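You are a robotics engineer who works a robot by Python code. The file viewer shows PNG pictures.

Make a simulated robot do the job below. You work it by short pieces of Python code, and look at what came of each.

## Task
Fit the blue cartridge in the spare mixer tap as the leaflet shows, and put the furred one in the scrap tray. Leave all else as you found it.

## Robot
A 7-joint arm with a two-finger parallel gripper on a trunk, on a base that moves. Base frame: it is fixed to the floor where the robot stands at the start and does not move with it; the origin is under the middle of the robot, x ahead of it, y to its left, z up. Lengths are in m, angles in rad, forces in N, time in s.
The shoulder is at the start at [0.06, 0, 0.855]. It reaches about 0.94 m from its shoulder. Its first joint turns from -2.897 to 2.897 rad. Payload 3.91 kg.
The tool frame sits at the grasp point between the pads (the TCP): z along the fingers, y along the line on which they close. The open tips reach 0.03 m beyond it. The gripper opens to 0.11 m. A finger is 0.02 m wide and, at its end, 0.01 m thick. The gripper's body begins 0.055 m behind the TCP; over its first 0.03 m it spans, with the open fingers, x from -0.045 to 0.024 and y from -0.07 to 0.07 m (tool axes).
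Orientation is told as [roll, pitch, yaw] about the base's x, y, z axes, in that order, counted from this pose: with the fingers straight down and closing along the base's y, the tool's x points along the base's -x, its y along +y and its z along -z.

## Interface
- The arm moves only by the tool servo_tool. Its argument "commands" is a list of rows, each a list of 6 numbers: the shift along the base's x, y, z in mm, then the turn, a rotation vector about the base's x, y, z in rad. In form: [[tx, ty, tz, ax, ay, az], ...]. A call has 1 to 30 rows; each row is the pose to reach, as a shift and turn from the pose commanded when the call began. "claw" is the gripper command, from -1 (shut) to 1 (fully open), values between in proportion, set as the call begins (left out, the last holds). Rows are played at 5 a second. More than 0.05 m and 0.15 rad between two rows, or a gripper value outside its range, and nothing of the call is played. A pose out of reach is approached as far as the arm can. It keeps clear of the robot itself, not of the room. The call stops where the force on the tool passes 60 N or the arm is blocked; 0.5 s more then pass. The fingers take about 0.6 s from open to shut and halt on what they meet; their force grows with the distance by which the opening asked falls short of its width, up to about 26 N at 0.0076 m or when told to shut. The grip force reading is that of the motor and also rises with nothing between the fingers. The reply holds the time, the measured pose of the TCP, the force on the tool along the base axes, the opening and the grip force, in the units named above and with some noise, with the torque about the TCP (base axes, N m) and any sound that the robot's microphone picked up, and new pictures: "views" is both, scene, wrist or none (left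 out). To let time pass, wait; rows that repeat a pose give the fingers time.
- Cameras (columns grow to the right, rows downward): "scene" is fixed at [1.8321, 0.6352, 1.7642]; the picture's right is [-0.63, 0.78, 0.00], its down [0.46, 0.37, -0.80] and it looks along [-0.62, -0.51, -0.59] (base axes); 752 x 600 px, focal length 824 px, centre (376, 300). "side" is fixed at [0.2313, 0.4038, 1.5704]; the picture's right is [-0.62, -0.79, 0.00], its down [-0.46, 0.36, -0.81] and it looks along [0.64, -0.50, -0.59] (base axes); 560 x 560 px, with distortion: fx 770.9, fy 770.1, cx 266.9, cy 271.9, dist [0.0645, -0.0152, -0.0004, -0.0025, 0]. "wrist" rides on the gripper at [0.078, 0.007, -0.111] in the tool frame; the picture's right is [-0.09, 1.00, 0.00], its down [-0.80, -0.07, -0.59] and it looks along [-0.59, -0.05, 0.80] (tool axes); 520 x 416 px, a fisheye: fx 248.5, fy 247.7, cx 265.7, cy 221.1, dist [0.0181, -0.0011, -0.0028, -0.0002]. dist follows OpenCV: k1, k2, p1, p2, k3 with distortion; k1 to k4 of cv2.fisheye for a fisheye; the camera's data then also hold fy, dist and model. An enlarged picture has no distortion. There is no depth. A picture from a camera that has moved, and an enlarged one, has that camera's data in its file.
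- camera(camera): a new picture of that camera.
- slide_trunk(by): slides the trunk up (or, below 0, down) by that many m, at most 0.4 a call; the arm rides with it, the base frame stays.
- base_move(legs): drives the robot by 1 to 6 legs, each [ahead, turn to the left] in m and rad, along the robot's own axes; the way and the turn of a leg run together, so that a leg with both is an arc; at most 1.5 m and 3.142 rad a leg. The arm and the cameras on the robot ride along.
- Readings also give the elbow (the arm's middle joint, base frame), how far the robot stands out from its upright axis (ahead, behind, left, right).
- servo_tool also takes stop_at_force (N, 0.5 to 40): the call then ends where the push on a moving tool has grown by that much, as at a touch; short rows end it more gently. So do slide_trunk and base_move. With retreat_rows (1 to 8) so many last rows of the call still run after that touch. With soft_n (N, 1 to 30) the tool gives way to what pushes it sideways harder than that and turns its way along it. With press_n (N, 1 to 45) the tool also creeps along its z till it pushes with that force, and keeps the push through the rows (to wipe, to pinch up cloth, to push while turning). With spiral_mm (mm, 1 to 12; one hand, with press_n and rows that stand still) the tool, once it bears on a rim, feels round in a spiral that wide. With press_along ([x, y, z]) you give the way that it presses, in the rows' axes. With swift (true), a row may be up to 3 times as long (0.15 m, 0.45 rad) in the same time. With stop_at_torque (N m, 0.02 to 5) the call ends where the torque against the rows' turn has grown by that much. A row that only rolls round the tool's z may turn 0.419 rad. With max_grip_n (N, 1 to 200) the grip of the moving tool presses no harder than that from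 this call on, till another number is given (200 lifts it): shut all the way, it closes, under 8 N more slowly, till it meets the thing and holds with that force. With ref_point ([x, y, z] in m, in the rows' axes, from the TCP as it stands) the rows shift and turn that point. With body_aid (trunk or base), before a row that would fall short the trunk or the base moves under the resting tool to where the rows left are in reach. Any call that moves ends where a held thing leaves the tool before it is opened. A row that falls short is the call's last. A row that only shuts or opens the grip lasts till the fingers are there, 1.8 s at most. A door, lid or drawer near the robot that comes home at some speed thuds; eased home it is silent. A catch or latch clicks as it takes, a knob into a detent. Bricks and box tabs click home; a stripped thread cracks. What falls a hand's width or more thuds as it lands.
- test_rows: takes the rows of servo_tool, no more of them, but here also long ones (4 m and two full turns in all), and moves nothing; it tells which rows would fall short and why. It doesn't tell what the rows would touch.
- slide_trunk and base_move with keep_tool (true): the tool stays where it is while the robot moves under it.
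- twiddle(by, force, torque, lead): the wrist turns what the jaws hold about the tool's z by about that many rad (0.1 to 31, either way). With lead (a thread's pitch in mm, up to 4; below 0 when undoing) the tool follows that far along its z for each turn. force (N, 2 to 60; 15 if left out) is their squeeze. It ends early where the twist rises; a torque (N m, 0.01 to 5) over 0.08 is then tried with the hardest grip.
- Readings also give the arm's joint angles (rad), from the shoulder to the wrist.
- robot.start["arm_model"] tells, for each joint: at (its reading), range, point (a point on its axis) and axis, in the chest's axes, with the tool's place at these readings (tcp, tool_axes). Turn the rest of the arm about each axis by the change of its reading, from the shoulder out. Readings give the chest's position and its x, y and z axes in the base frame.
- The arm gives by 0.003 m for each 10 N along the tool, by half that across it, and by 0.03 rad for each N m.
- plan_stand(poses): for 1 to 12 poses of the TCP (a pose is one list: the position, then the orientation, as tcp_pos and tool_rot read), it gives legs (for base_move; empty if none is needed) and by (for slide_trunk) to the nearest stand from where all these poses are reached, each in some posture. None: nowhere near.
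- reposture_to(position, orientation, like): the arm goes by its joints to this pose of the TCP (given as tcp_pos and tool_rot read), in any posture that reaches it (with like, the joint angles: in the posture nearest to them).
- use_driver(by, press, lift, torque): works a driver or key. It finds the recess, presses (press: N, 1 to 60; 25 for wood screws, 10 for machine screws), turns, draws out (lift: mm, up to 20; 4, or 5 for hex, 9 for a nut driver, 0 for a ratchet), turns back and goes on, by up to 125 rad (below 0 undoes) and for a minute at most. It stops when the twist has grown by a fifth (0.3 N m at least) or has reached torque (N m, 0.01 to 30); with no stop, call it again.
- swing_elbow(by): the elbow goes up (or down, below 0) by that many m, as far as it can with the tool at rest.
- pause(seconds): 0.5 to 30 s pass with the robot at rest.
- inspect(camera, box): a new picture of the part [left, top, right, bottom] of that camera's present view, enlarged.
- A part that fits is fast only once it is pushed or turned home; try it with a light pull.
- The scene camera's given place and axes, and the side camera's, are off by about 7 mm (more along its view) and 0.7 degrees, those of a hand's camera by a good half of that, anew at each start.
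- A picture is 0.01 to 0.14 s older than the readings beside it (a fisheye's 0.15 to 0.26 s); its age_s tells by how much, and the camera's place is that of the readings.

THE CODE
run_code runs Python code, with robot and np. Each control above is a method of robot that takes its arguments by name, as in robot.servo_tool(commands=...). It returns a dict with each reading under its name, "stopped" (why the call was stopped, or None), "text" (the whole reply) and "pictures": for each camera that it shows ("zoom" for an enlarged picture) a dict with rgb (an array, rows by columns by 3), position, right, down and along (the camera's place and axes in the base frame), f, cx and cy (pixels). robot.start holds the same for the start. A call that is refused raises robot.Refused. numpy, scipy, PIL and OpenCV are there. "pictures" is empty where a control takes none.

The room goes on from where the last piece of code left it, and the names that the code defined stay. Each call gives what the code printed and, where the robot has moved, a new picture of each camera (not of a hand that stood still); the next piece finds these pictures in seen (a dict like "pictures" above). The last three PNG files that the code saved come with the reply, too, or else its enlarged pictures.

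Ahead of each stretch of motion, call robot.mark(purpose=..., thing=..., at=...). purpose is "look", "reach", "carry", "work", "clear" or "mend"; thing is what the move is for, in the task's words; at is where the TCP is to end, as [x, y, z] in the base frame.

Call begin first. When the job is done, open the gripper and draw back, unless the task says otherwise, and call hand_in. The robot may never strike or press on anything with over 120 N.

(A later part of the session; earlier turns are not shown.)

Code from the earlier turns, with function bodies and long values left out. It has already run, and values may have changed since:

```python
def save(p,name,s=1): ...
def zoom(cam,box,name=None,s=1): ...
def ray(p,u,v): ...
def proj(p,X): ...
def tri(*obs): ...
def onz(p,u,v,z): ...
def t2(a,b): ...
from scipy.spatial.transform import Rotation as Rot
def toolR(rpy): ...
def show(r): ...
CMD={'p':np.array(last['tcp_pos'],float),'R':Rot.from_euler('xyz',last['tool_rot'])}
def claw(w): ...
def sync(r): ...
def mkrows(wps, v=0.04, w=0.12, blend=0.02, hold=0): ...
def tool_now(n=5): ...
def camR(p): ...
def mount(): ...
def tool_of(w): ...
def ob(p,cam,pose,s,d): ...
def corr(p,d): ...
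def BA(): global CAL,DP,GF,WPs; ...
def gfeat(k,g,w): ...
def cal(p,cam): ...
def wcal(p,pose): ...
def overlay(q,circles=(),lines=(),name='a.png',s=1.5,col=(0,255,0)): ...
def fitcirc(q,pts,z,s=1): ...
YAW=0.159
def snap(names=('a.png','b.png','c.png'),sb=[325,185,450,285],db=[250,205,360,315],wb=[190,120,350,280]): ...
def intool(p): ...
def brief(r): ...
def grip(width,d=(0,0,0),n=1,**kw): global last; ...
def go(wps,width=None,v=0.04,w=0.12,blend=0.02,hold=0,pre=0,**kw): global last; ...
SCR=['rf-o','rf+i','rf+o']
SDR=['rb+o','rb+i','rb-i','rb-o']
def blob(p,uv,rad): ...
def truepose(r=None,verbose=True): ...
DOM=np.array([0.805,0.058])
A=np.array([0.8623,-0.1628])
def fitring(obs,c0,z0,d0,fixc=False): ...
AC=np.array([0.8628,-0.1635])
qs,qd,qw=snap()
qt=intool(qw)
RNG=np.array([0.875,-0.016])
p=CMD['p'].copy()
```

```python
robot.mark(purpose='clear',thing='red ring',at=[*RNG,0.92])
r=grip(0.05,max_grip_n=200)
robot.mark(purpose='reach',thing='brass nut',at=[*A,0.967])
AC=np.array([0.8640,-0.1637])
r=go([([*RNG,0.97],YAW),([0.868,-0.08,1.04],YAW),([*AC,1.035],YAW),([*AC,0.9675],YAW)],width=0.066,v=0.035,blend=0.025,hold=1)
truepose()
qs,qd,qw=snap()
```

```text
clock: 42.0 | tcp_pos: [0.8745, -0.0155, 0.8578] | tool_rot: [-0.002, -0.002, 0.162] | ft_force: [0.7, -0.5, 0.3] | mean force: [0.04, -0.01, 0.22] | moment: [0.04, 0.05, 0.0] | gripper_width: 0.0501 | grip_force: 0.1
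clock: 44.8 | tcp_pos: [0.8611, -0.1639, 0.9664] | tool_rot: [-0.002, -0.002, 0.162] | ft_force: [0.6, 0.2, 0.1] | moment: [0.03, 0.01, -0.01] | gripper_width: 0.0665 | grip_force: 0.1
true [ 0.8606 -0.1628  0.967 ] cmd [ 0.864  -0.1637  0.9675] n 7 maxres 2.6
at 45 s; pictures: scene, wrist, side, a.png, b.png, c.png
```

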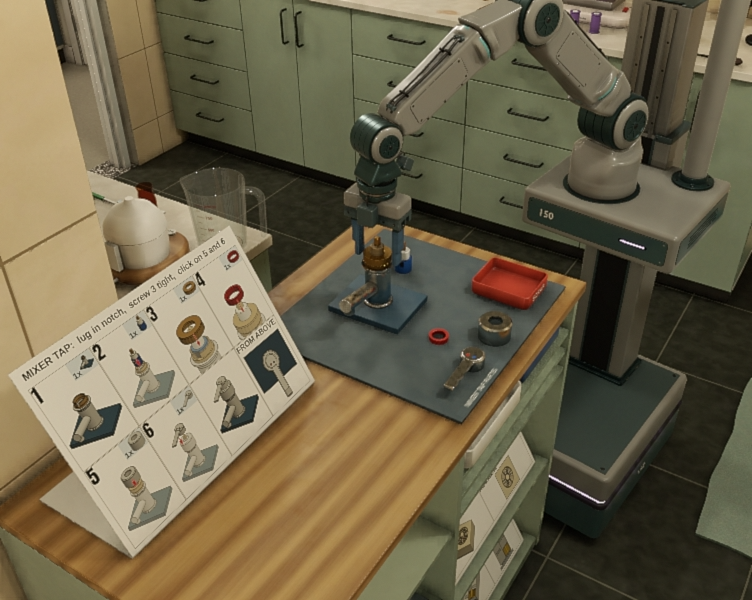

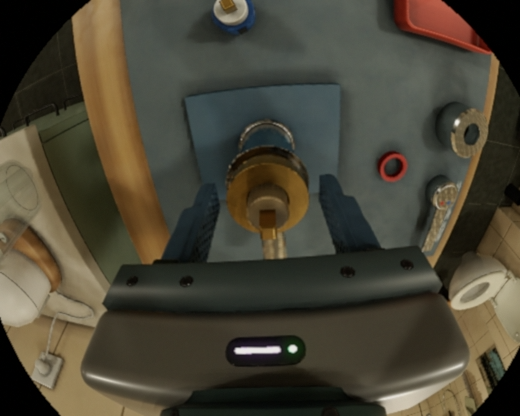

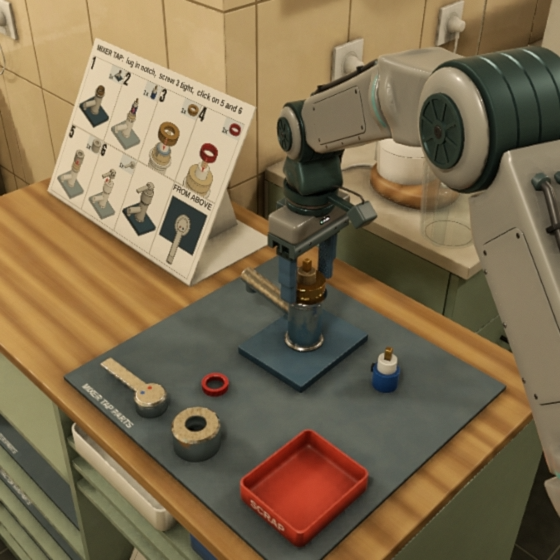

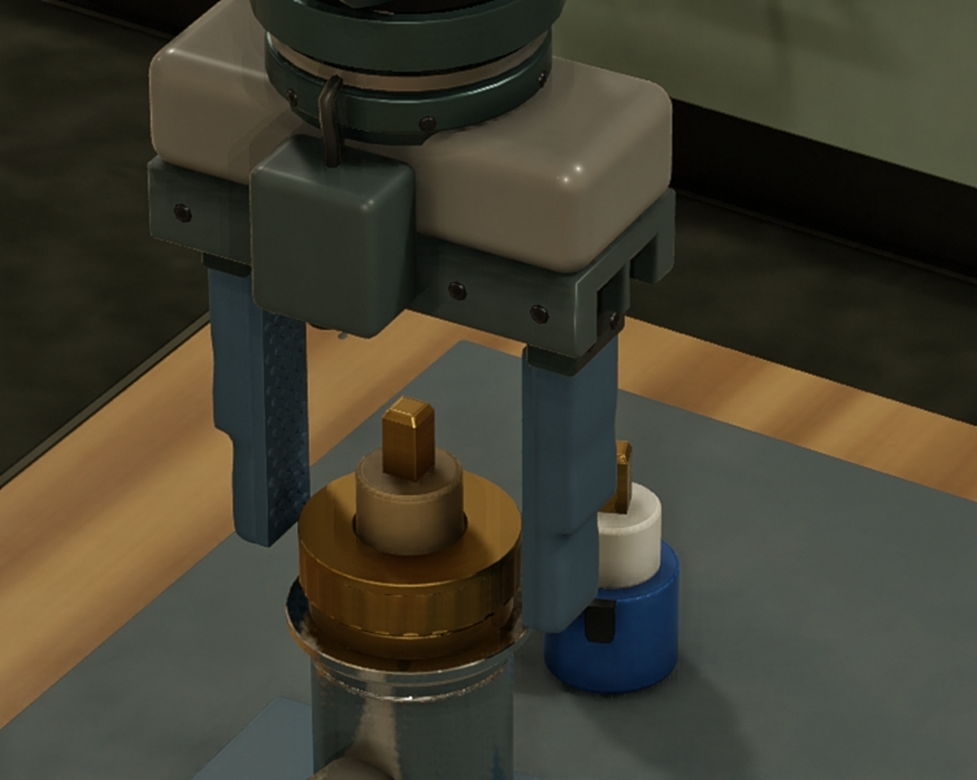

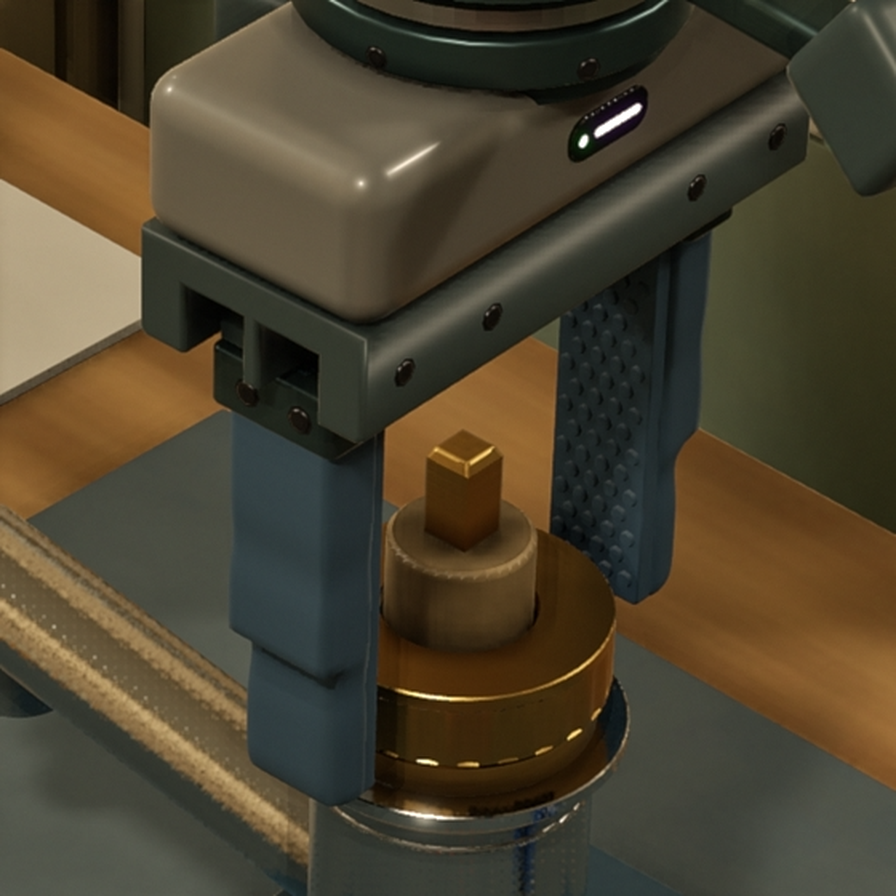

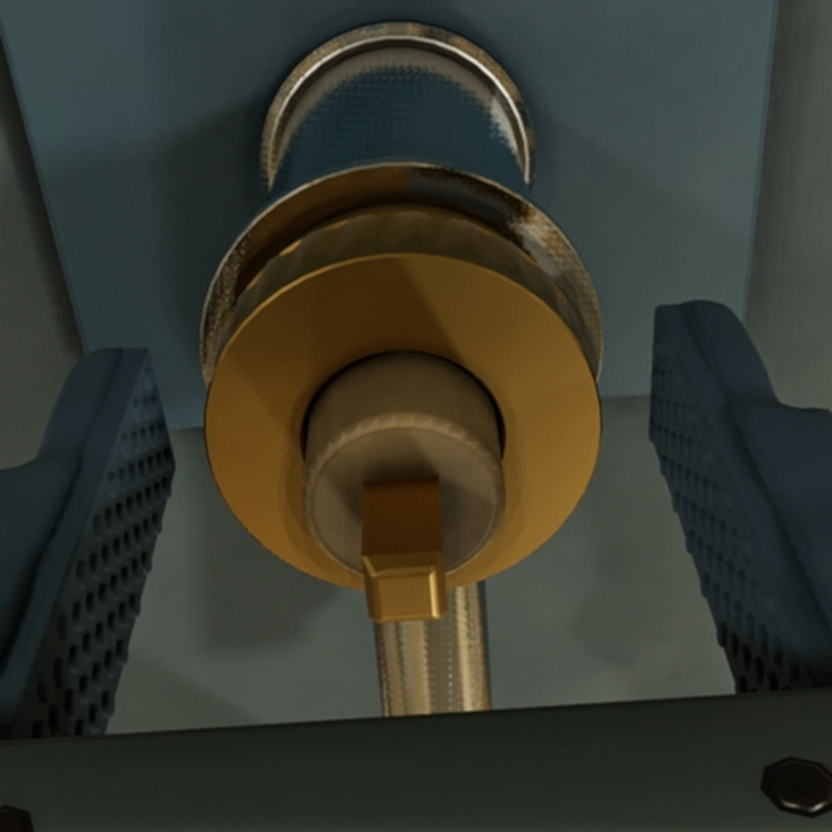

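```python
qt=intool(qw)
print(fitcirc(qt,[(400,253),(601,420),(206,425),(260,315),(545,305),(555,535),(265,545)],0.949-0.967,1.6))
r=grip(0,d=(0.4,-0.2,0),n=5)
NUT_GRIP=truepose()
robot.mark(purpose='work',thing='brass nut',at=[*A,0.968])
r=go([(CMD['p'],YAW+0.25)],w=0.05,stop_at_torque=1.0)
qs,qd,qw=snap(sb=[315,190,465,340],db=[235,225,405,395])
```

```text
(array([ 0.0008, -0.0002]), np.float64(0.05119922985363807), np.float64(0.00021783214112274315))
clock: 46.2 | tcp_pos: [0.8612, -0.1641, 0.9668] | tool_rot: [-0.002, 0.0, 0.162] | ft_force: [-4.2, 0.7, 0.0] | mean force: [-4.31, 0.69, 0.19] | moment: [0.22, 0.0, 0.13] | gripper_width: 0.0505 | grip_force: 25.8
true [ 0.8605 -0.163   0.9674] cmd [ 0.8644 -0.1639  0.9675] n 7 maxres 1.6
clock: 48.1 | tcp_pos: [0.8625, -0.1643, 0.968] | tool_rot: [0.0, 0.0, 0.408] | ft_force: [-6.7, 0.9, -0.1] | moment: [0.0, -0.04, -0.03] | gripper_width: 0.0505 | grip_force: 25.5
at 48 s; pictures: scene, wrist, side, a.png, b.png, c.png
```

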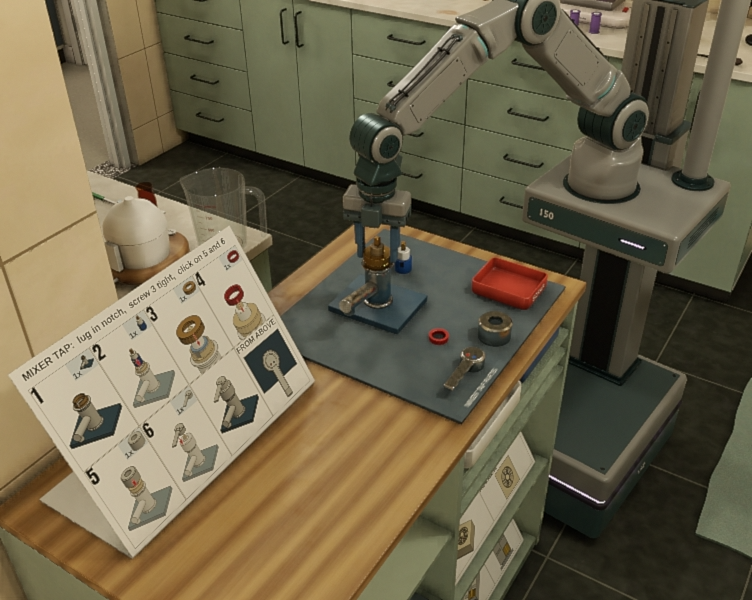

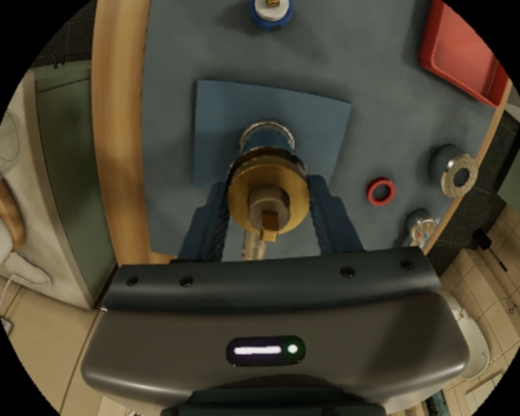

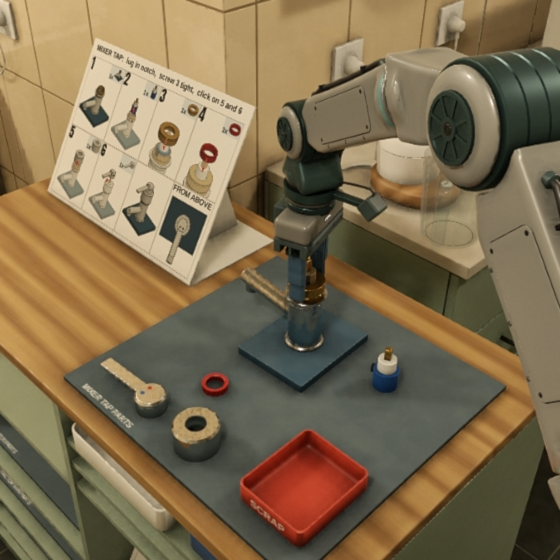

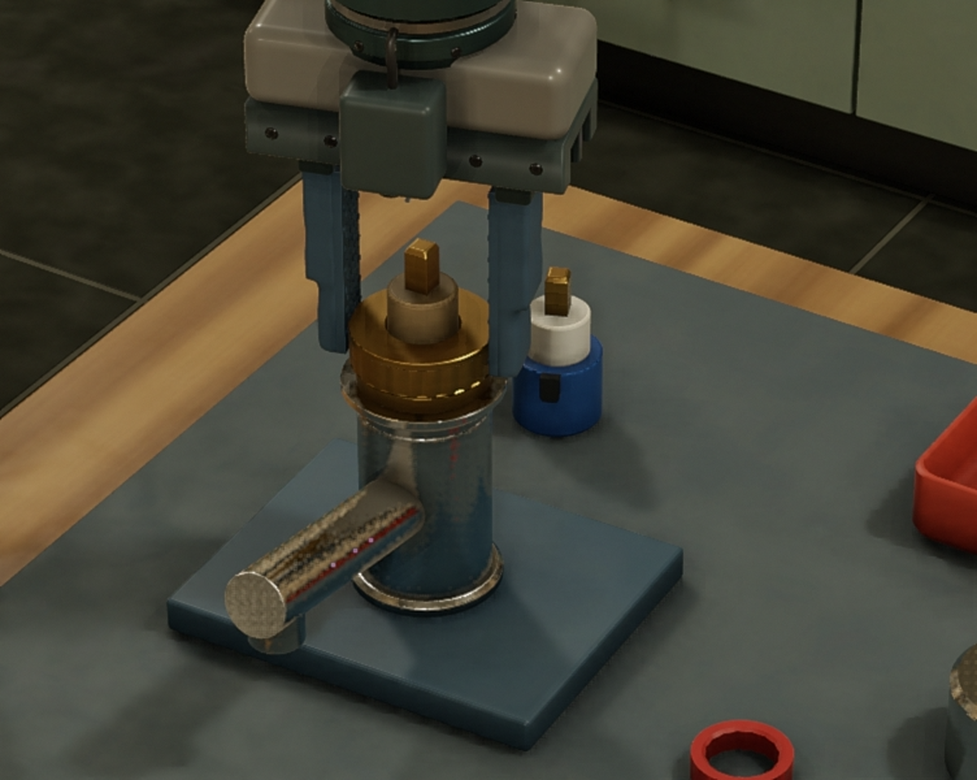

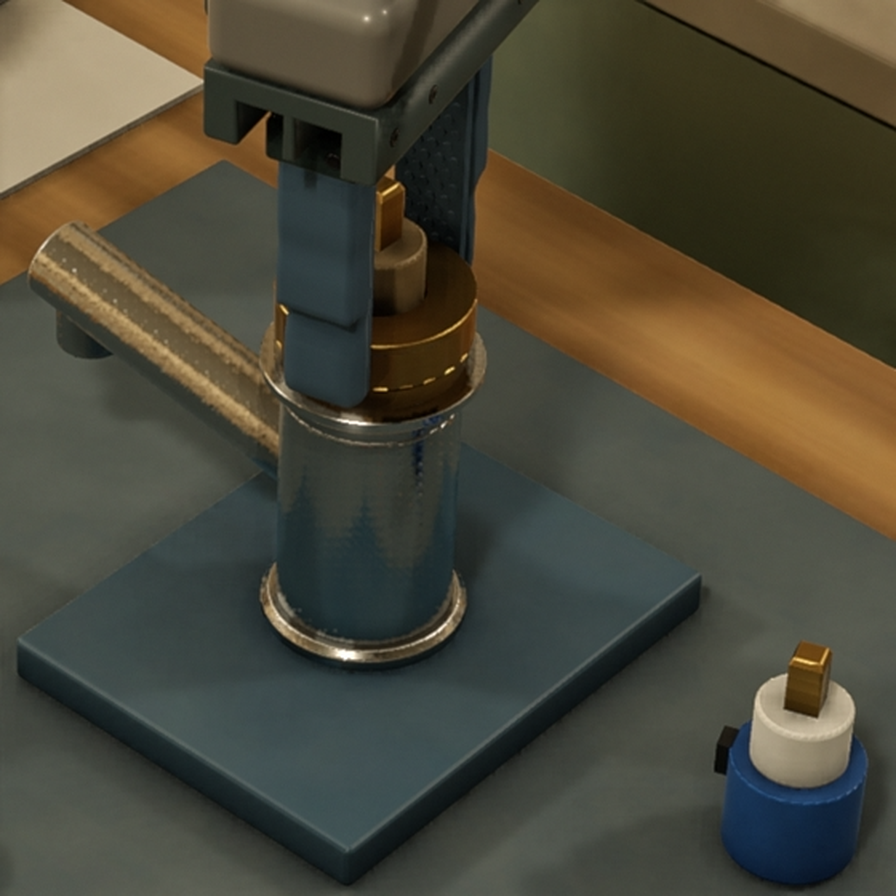

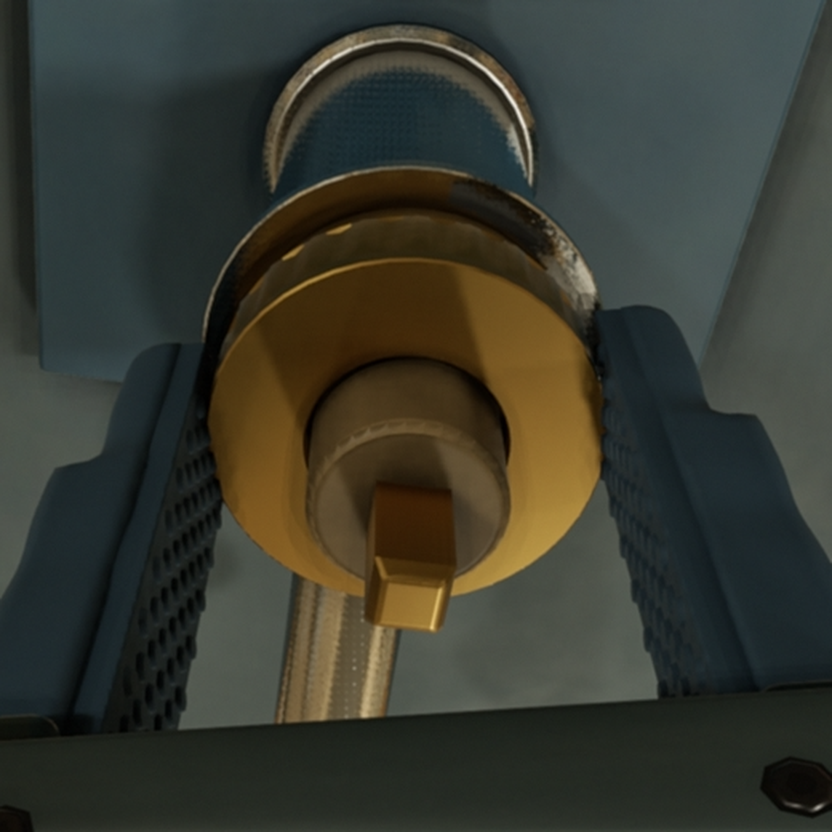

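```python
r=robot.twiddle(by=-15,force=18,lead=-2.0,torque=0.4);last=r;print(r['text'])
qs,qd,qw=snap()
```

```text
clock: 105.9
tcp_pos: [0.8637, -0.162, 0.9707]
tool_rot: [-0.006, 0.014, 2.836]
ft_force: [0.8, -1.8, -0.1]
mean force: [0.13, 0.23, 0.19]
moment: [0.01, 0.03, 0.0]
gripper_width: 0.0645
grip_force: 0.0
joint angles: [0.653, 0.778, 0.607, 1.405, -0.464, 1.087, -2.805]
elbow: [0.5328, -0.1591, 1.3026]
trunk travel left (down, up): [-0.5, 0.11]
robot x, y, heading: [0.2283, 0.0001, 0.007]
stands out: [0.731, 0.25, 0.258, 0.258]
chest position: [0.2292, 0.0007, 1.0544]
chest axes: [[1.0, 0.0029, -0.0001], [-0.0029, 1.0, 0.0], [0.0001, 0.0, 1.0]]
fingers rolled: -14.992
strokes: 6
at 106 s; pictures: scene, wrist, side, a.png, b.png, c.png
```

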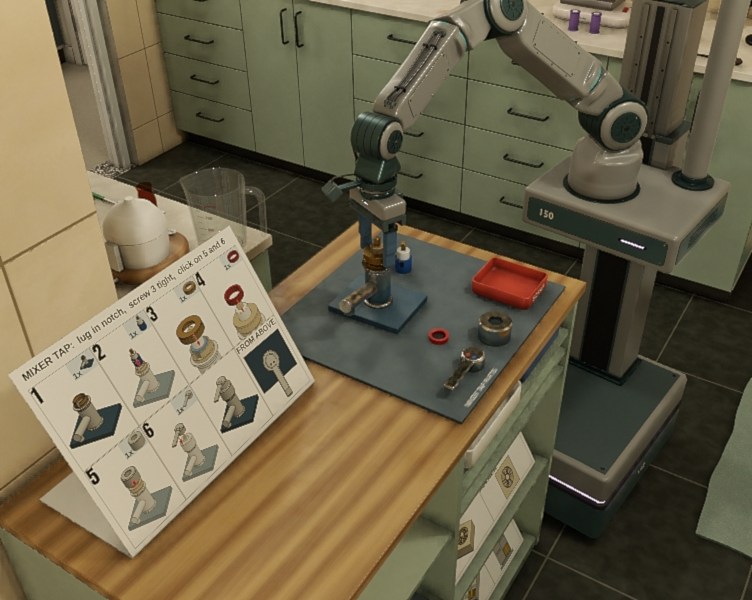

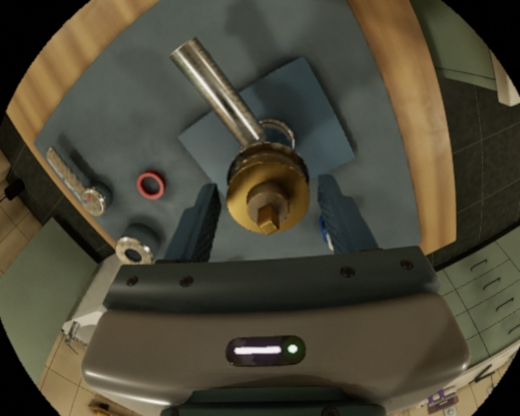

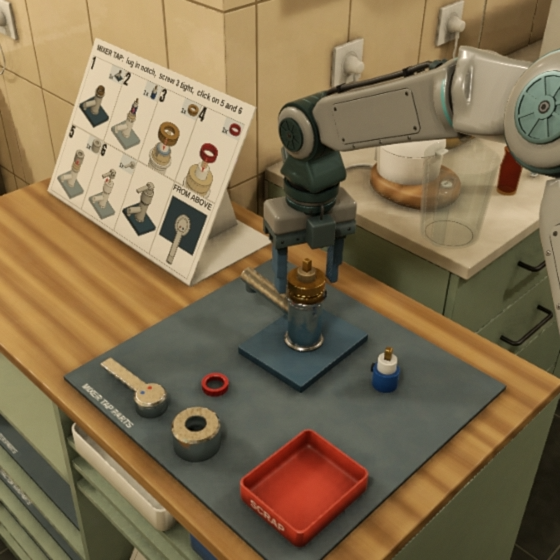

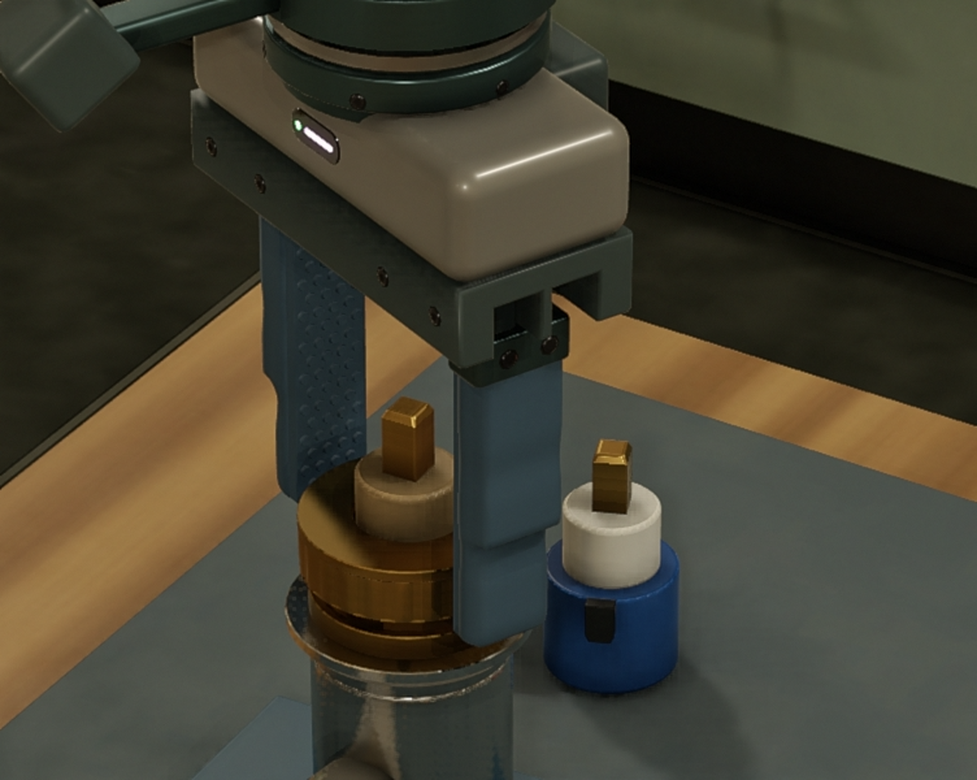

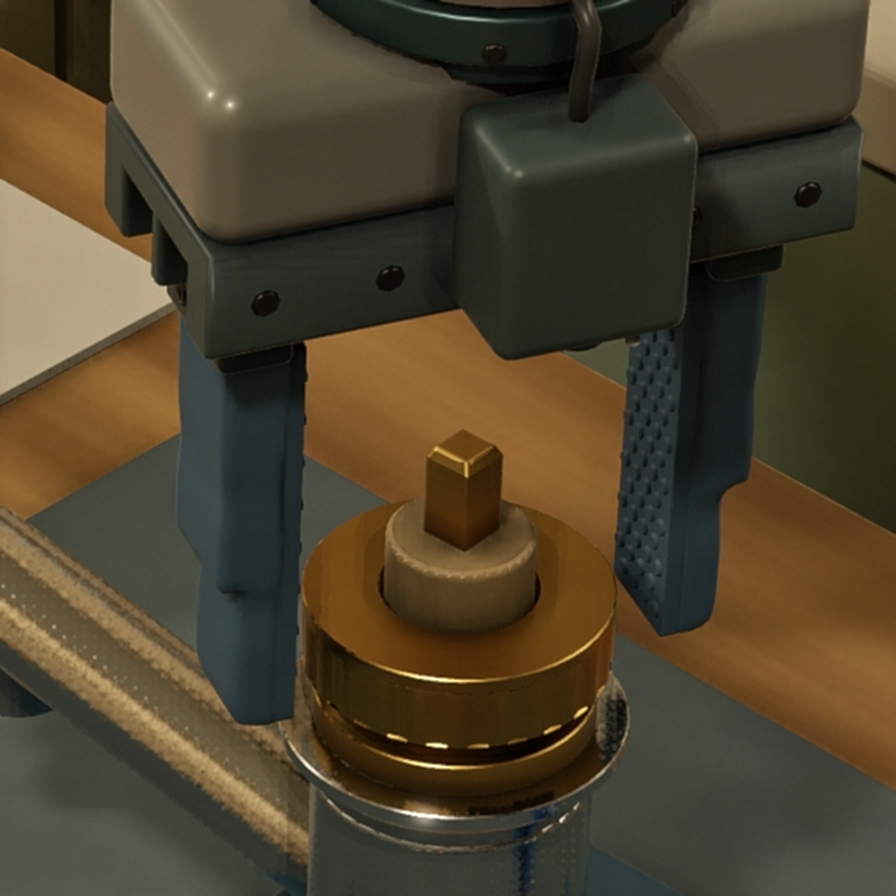

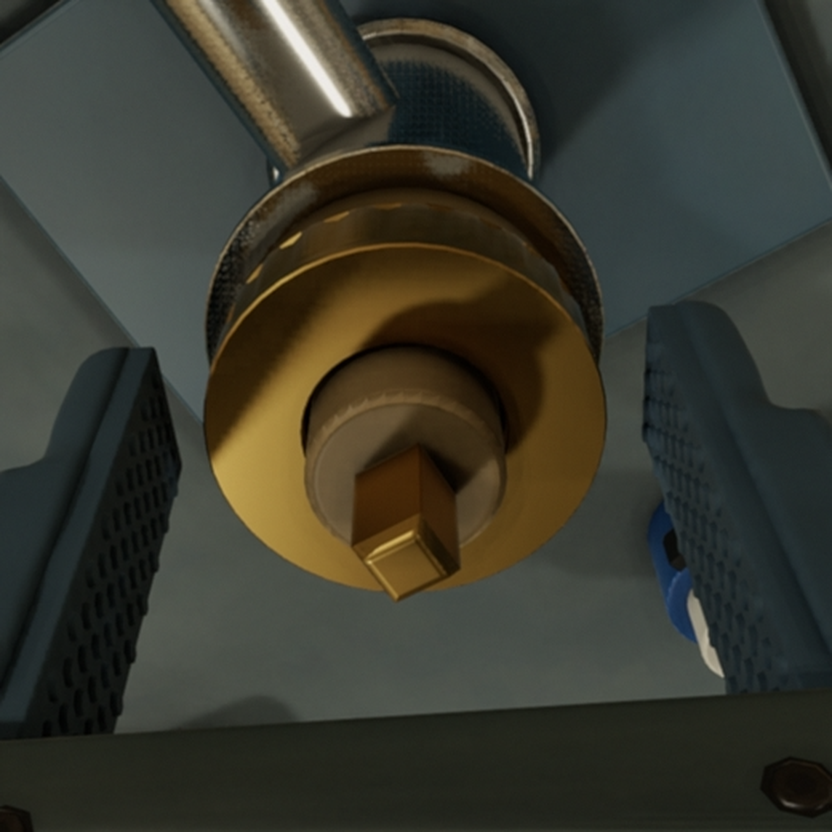

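```python
print('nut top',fitring([(qd,1.6,[(301,595),(616,595),(460,681),(340,652),(580,648)]),(qs,1.3,[(297,517),(410,574),(340,562)])],A,0.952,0.051))
r=robot.twiddle(by=-15,force=18,lead=-1.5,torque=0.4);last=r;print(r['text'])
qs,qd,qw=snap()
```

```text
nut top (array([ 0.8626, -0.1624,  0.9533,  0.0525]), np.float64(0.61))
clock: 133.1
tcp_pos: [0.8633, -0.164, 0.9781]
tool_rot: [-0.002, 0.007, 3.015]
ft_force: [0.0, -0.1, -1.9]
moment: [-0.01, -0.01, 0.01]
gripper_width: 0.0505
grip_force: 15.4
joint angles: [0.677, 0.782, 0.653, 1.398, -0.49, 1.117, -2.967]
elbow: [0.5295, -0.1632, 1.3049]
trunk travel left (down, up): [-0.5, 0.11]
robot x, y, heading: [0.2283, 0.0001, 0.007]
stands out: [0.734, 0.25, 0.258, 0.258]
chest position: [0.2293, 0.0007, 1.0544]
chest axes: [[1.0, 0.0031, -0.0002], [-0.0031, 1.0, 0.0], [0.0002, 0.0, 1.0]]
fingers rolled: -6.458
strokes: 3
stopped: it has come off its thread and is still held
at 133 s; pictures: scene, wrist, side, a.png, b.png, c.png
```

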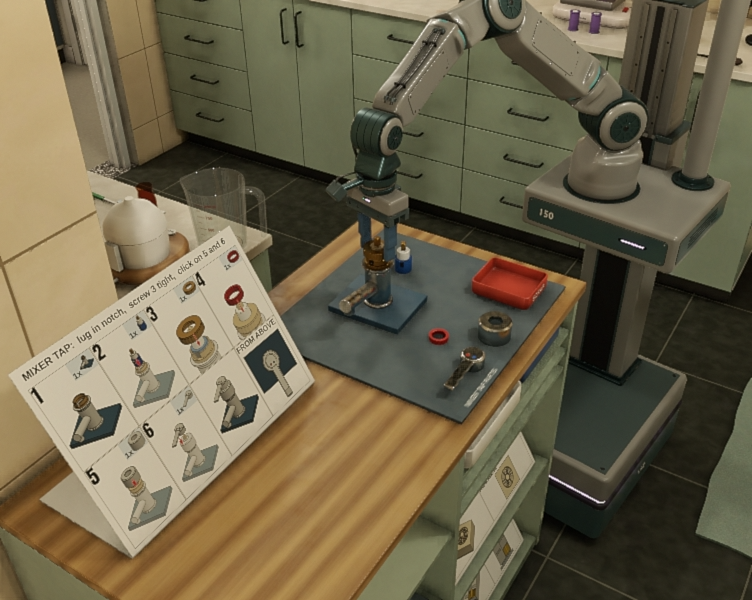

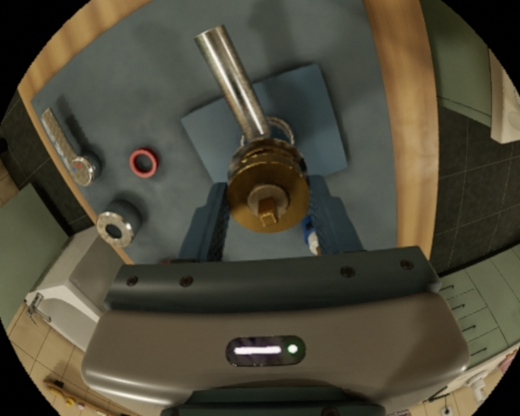

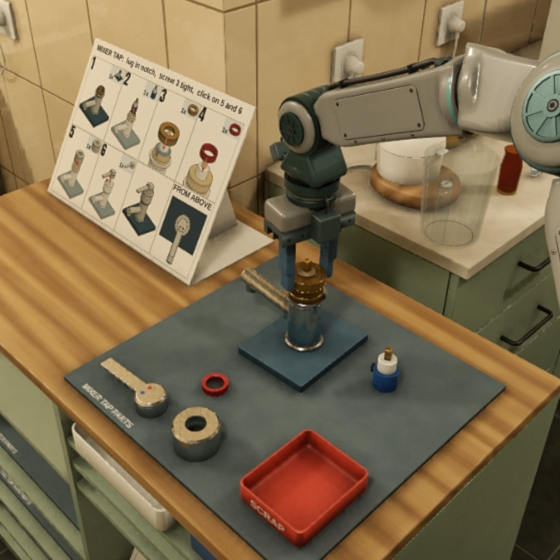

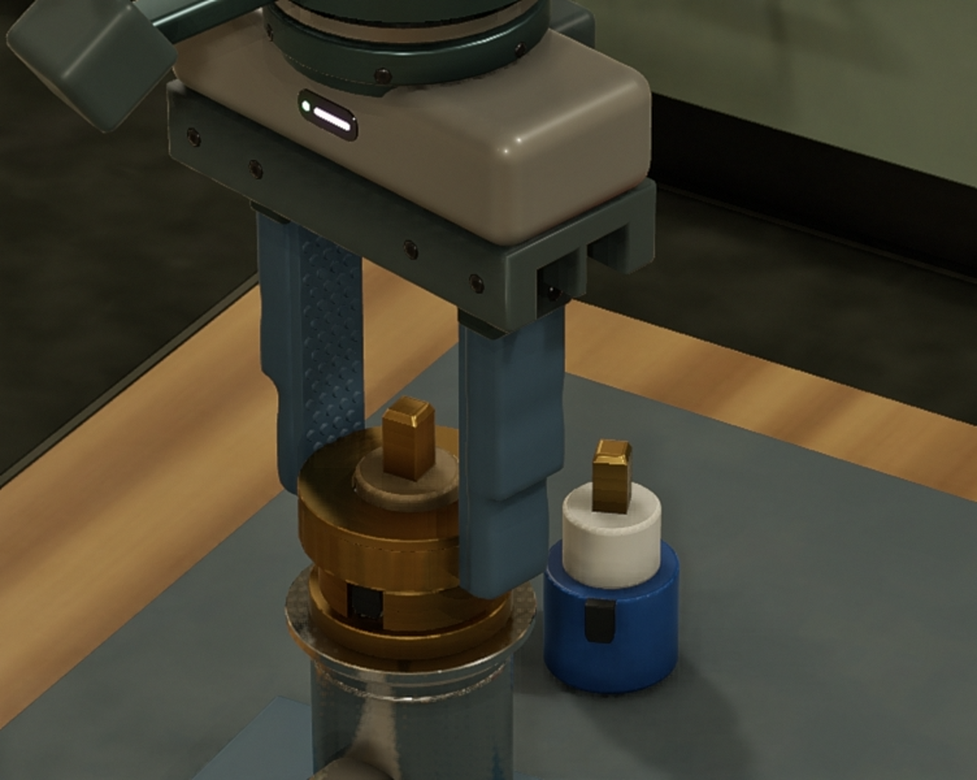

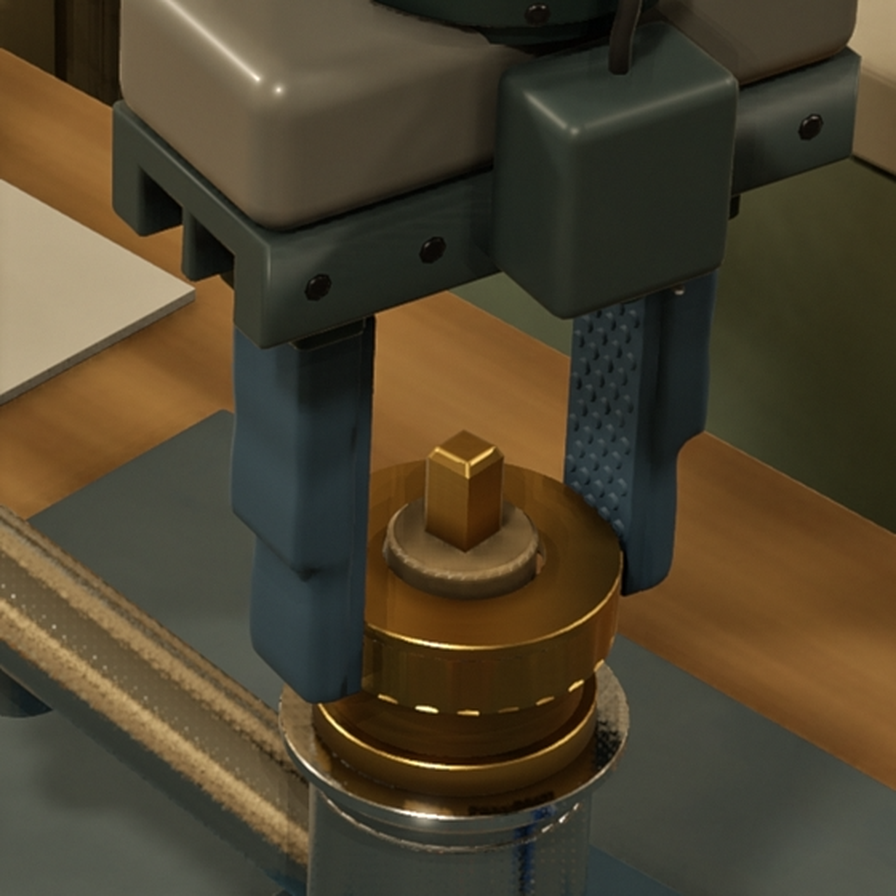

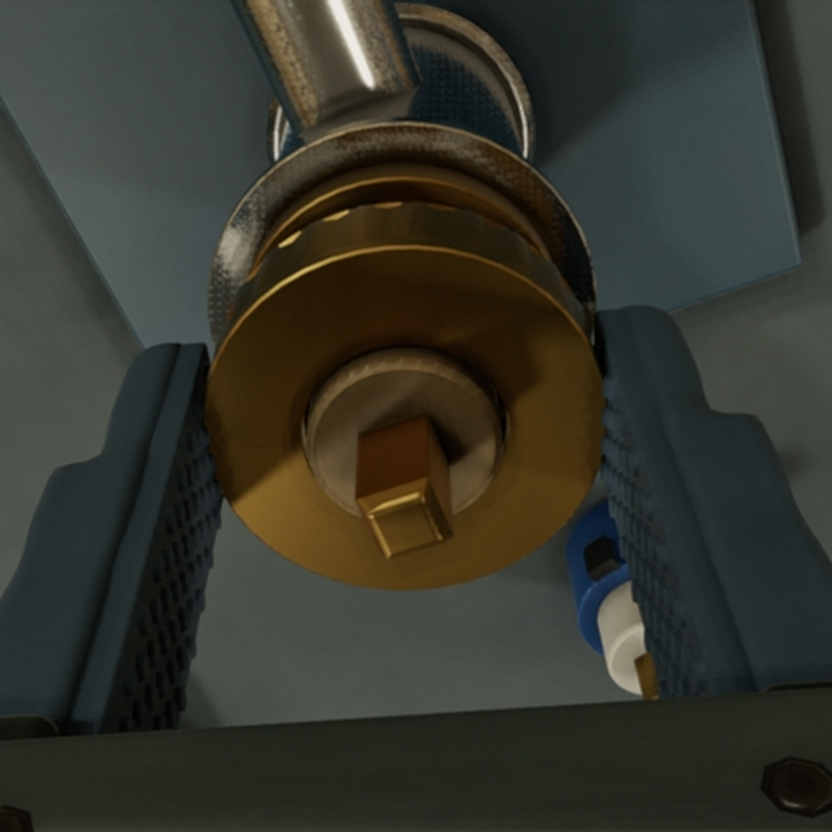

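```python
SCR0,SDR0=SCR,SDR
SCR=['rb+o','rb+i','rb-i','rb-o'];SDR=['rf-o','rf-i','rf+o'];NUT_OFF=truepose();SCR,SDR=SCR0,SDR0
CMD['p']=np.array(last['tcp_pos']);CMD['R']=Rot.from_euler('z',3.012)
NUT=np.array([0.783,-0.03])
robot.mark(purpose='carry',thing='brass nut',at=[*NUT,0.86])
p=CMD['p'].copy()
r=go([([p[0],p[1],1.035],2.8)],v=0.016)
r=go([([0.80,-0.05,1.02],1.0),([*NUT,0.93],0.3),([*NUT,0.875],YAW)],v=0.03,w=0.145,blend=0.03)
truepose()
qd=cal(zoom('side',[255,225,355,325],'b.png',1.6),'side');qs=cal(zoom('scene',[325,205,450,305],'a.png',1.3),'scene')
```

```text
true [ 0.8609 -0.163   0.9784] cmd [ 0.8644 -0.1639  0.9675] n 7 maxres 2.1
clock: 134.7 | tcp_pos: [0.8616, -0.1637, 1.0347] | tool_rot: [-0.004, 0.013, 2.807] | ft_force: [0.3, 0.6, -1.0] | moment: [0.01, 0.03, 0.01] | gripper_width: 0.0506 | grip_force: 25.7
clock: 139.4 | tcp_pos: [0.7836, -0.0276, 0.8758] | tool_rot: [-0.004, 0.012, 0.164] | ft_force: [0.1, 0.7, -0.6] | moment: [0.0, 0.01, -0.03] | gripper_width: 0.0506 | grip_force: 25.5
true [ 0.7827 -0.0274  0.876 ] cmd [ 0.783 -0.03   0.875] n 7 maxres 25.2
at 139 s; pictures: scene, wrist, side, b.png, a.png
```

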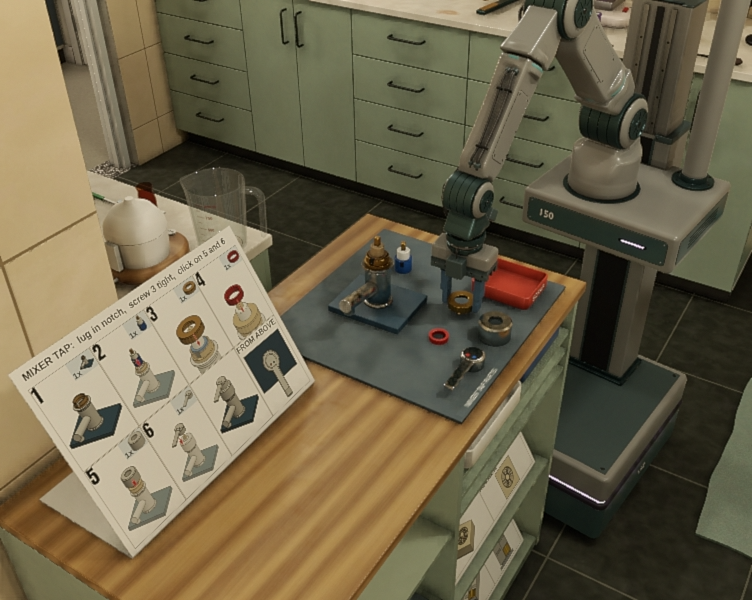

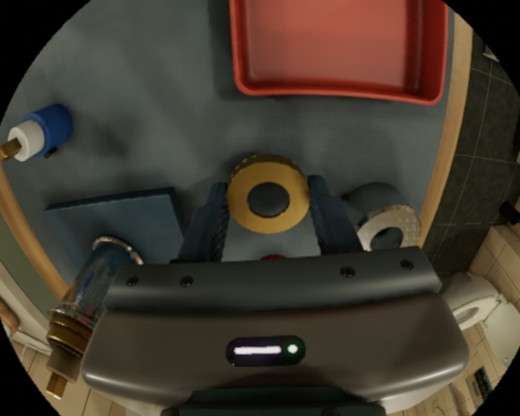

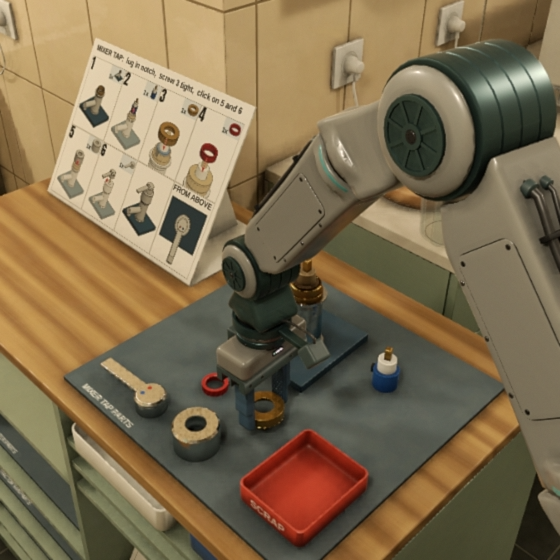

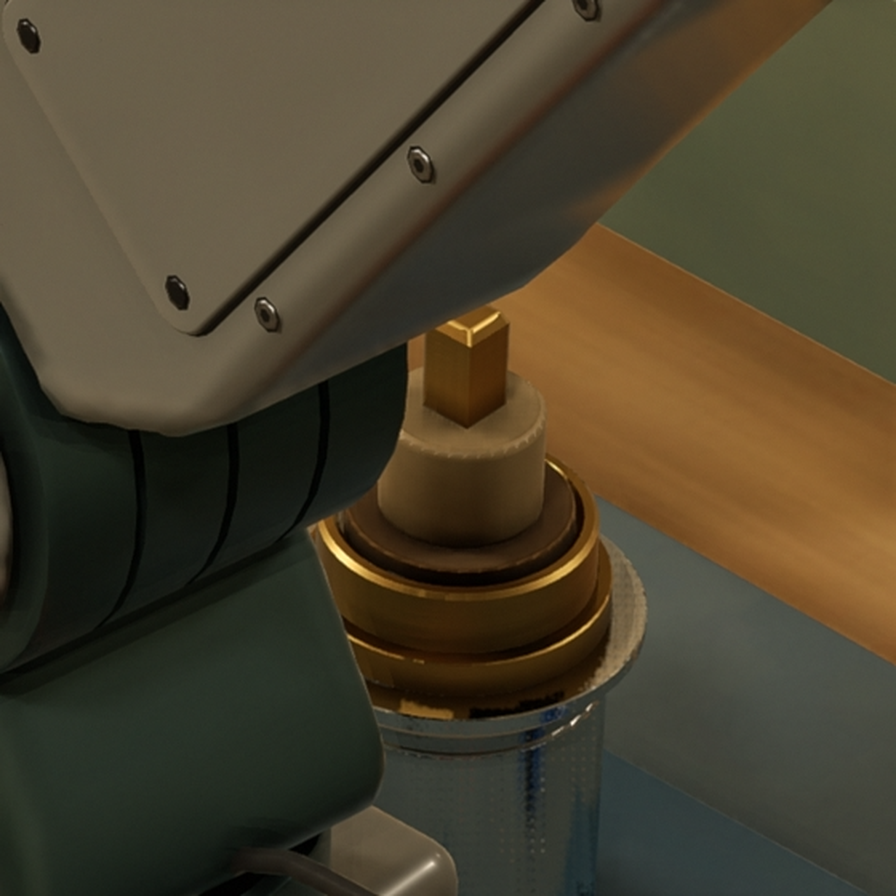

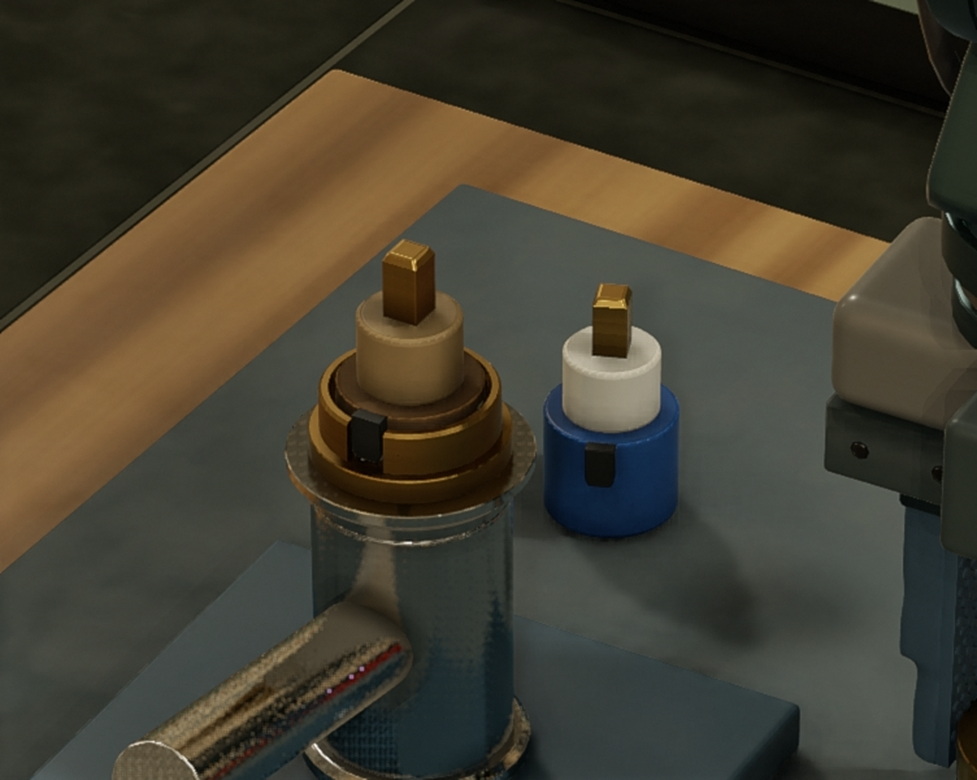

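```python
OLD_REF=(qs,qd)
CMD['R']=Rot.from_euler('xyz',[-0.003,0.011,0.160])
r=go([([*NUT,0.866],YAW),([*NUT,0.854],YAW)],v=0.004,stop_at_force=2.5)
NUT_PUT=CMD['p'].copy();NUT_TRUE=truepose()
robot.mark(purpose='clear',thing='brass nut',at=[*NUT,0.92])
r=grip(0.064)
robot.mark(purpose='reach',thing='furred cartridge',at=[*A,0.979])
AC=np.array([0.8632,-0.1635])
r=go([([*NUT,0.96],YAW),([0.83,-0.09,1.04],YAW),([*AC,1.035],YAW),([*AC,0.979],YAW)],v=0.035,blend=0.025,hold=1)
truepose()
qs,qd,qw=snap()
```

```text
clock: 141.3 | tcp_pos: [0.782, -0.0302, 0.8594] | tool_rot: [-0.003, 0.007, 0.164] | ft_force: [-0.5, -1.2, -0.2] | moment: [0.02, -0.04, 0.01] | gripper_width: 0.0506 | grip_force: 25.6 | stopped in row 7: the force on the tool changed by as much as was asked; the commanded pose now lies on the row's line, as far along as the tool got
true [ 0.7811 -0.0289  0.8598] cmd [ 0.783  -0.03    0.8594] n 6 maxres 1.1
clock: 141.8 | tcp_pos: [0.7836, -0.0287, 0.8585] | tool_rot: [-0.003, 0.007, 0.164] | ft_force: [0.0, 0.6, 0.9] | mean force: [0.2, -0.27, 0.33] | moment: [0.04, 0.0, -0.02] | gripper_width: 0.0644 | grip_force: 0.1
clock: 144.6 | tcp_pos: [0.8629, -0.1643, 0.978] | tool_rot: [-0.003, 0.007, 0.164] | ft_force: [-0.1, -0.7, 0.0] | moment: [0.06, 0.0, 0.01] | gripper_width: 0.0644 | grip_force: 0.0
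true [ 0.8621 -0.1631  0.9781] cmd [ 0.8632 -0.1635  0.979 ] n 7 maxres 1.8
at 145 s; pictures: scene, wrist, side, a.png, b.png, c.png
```

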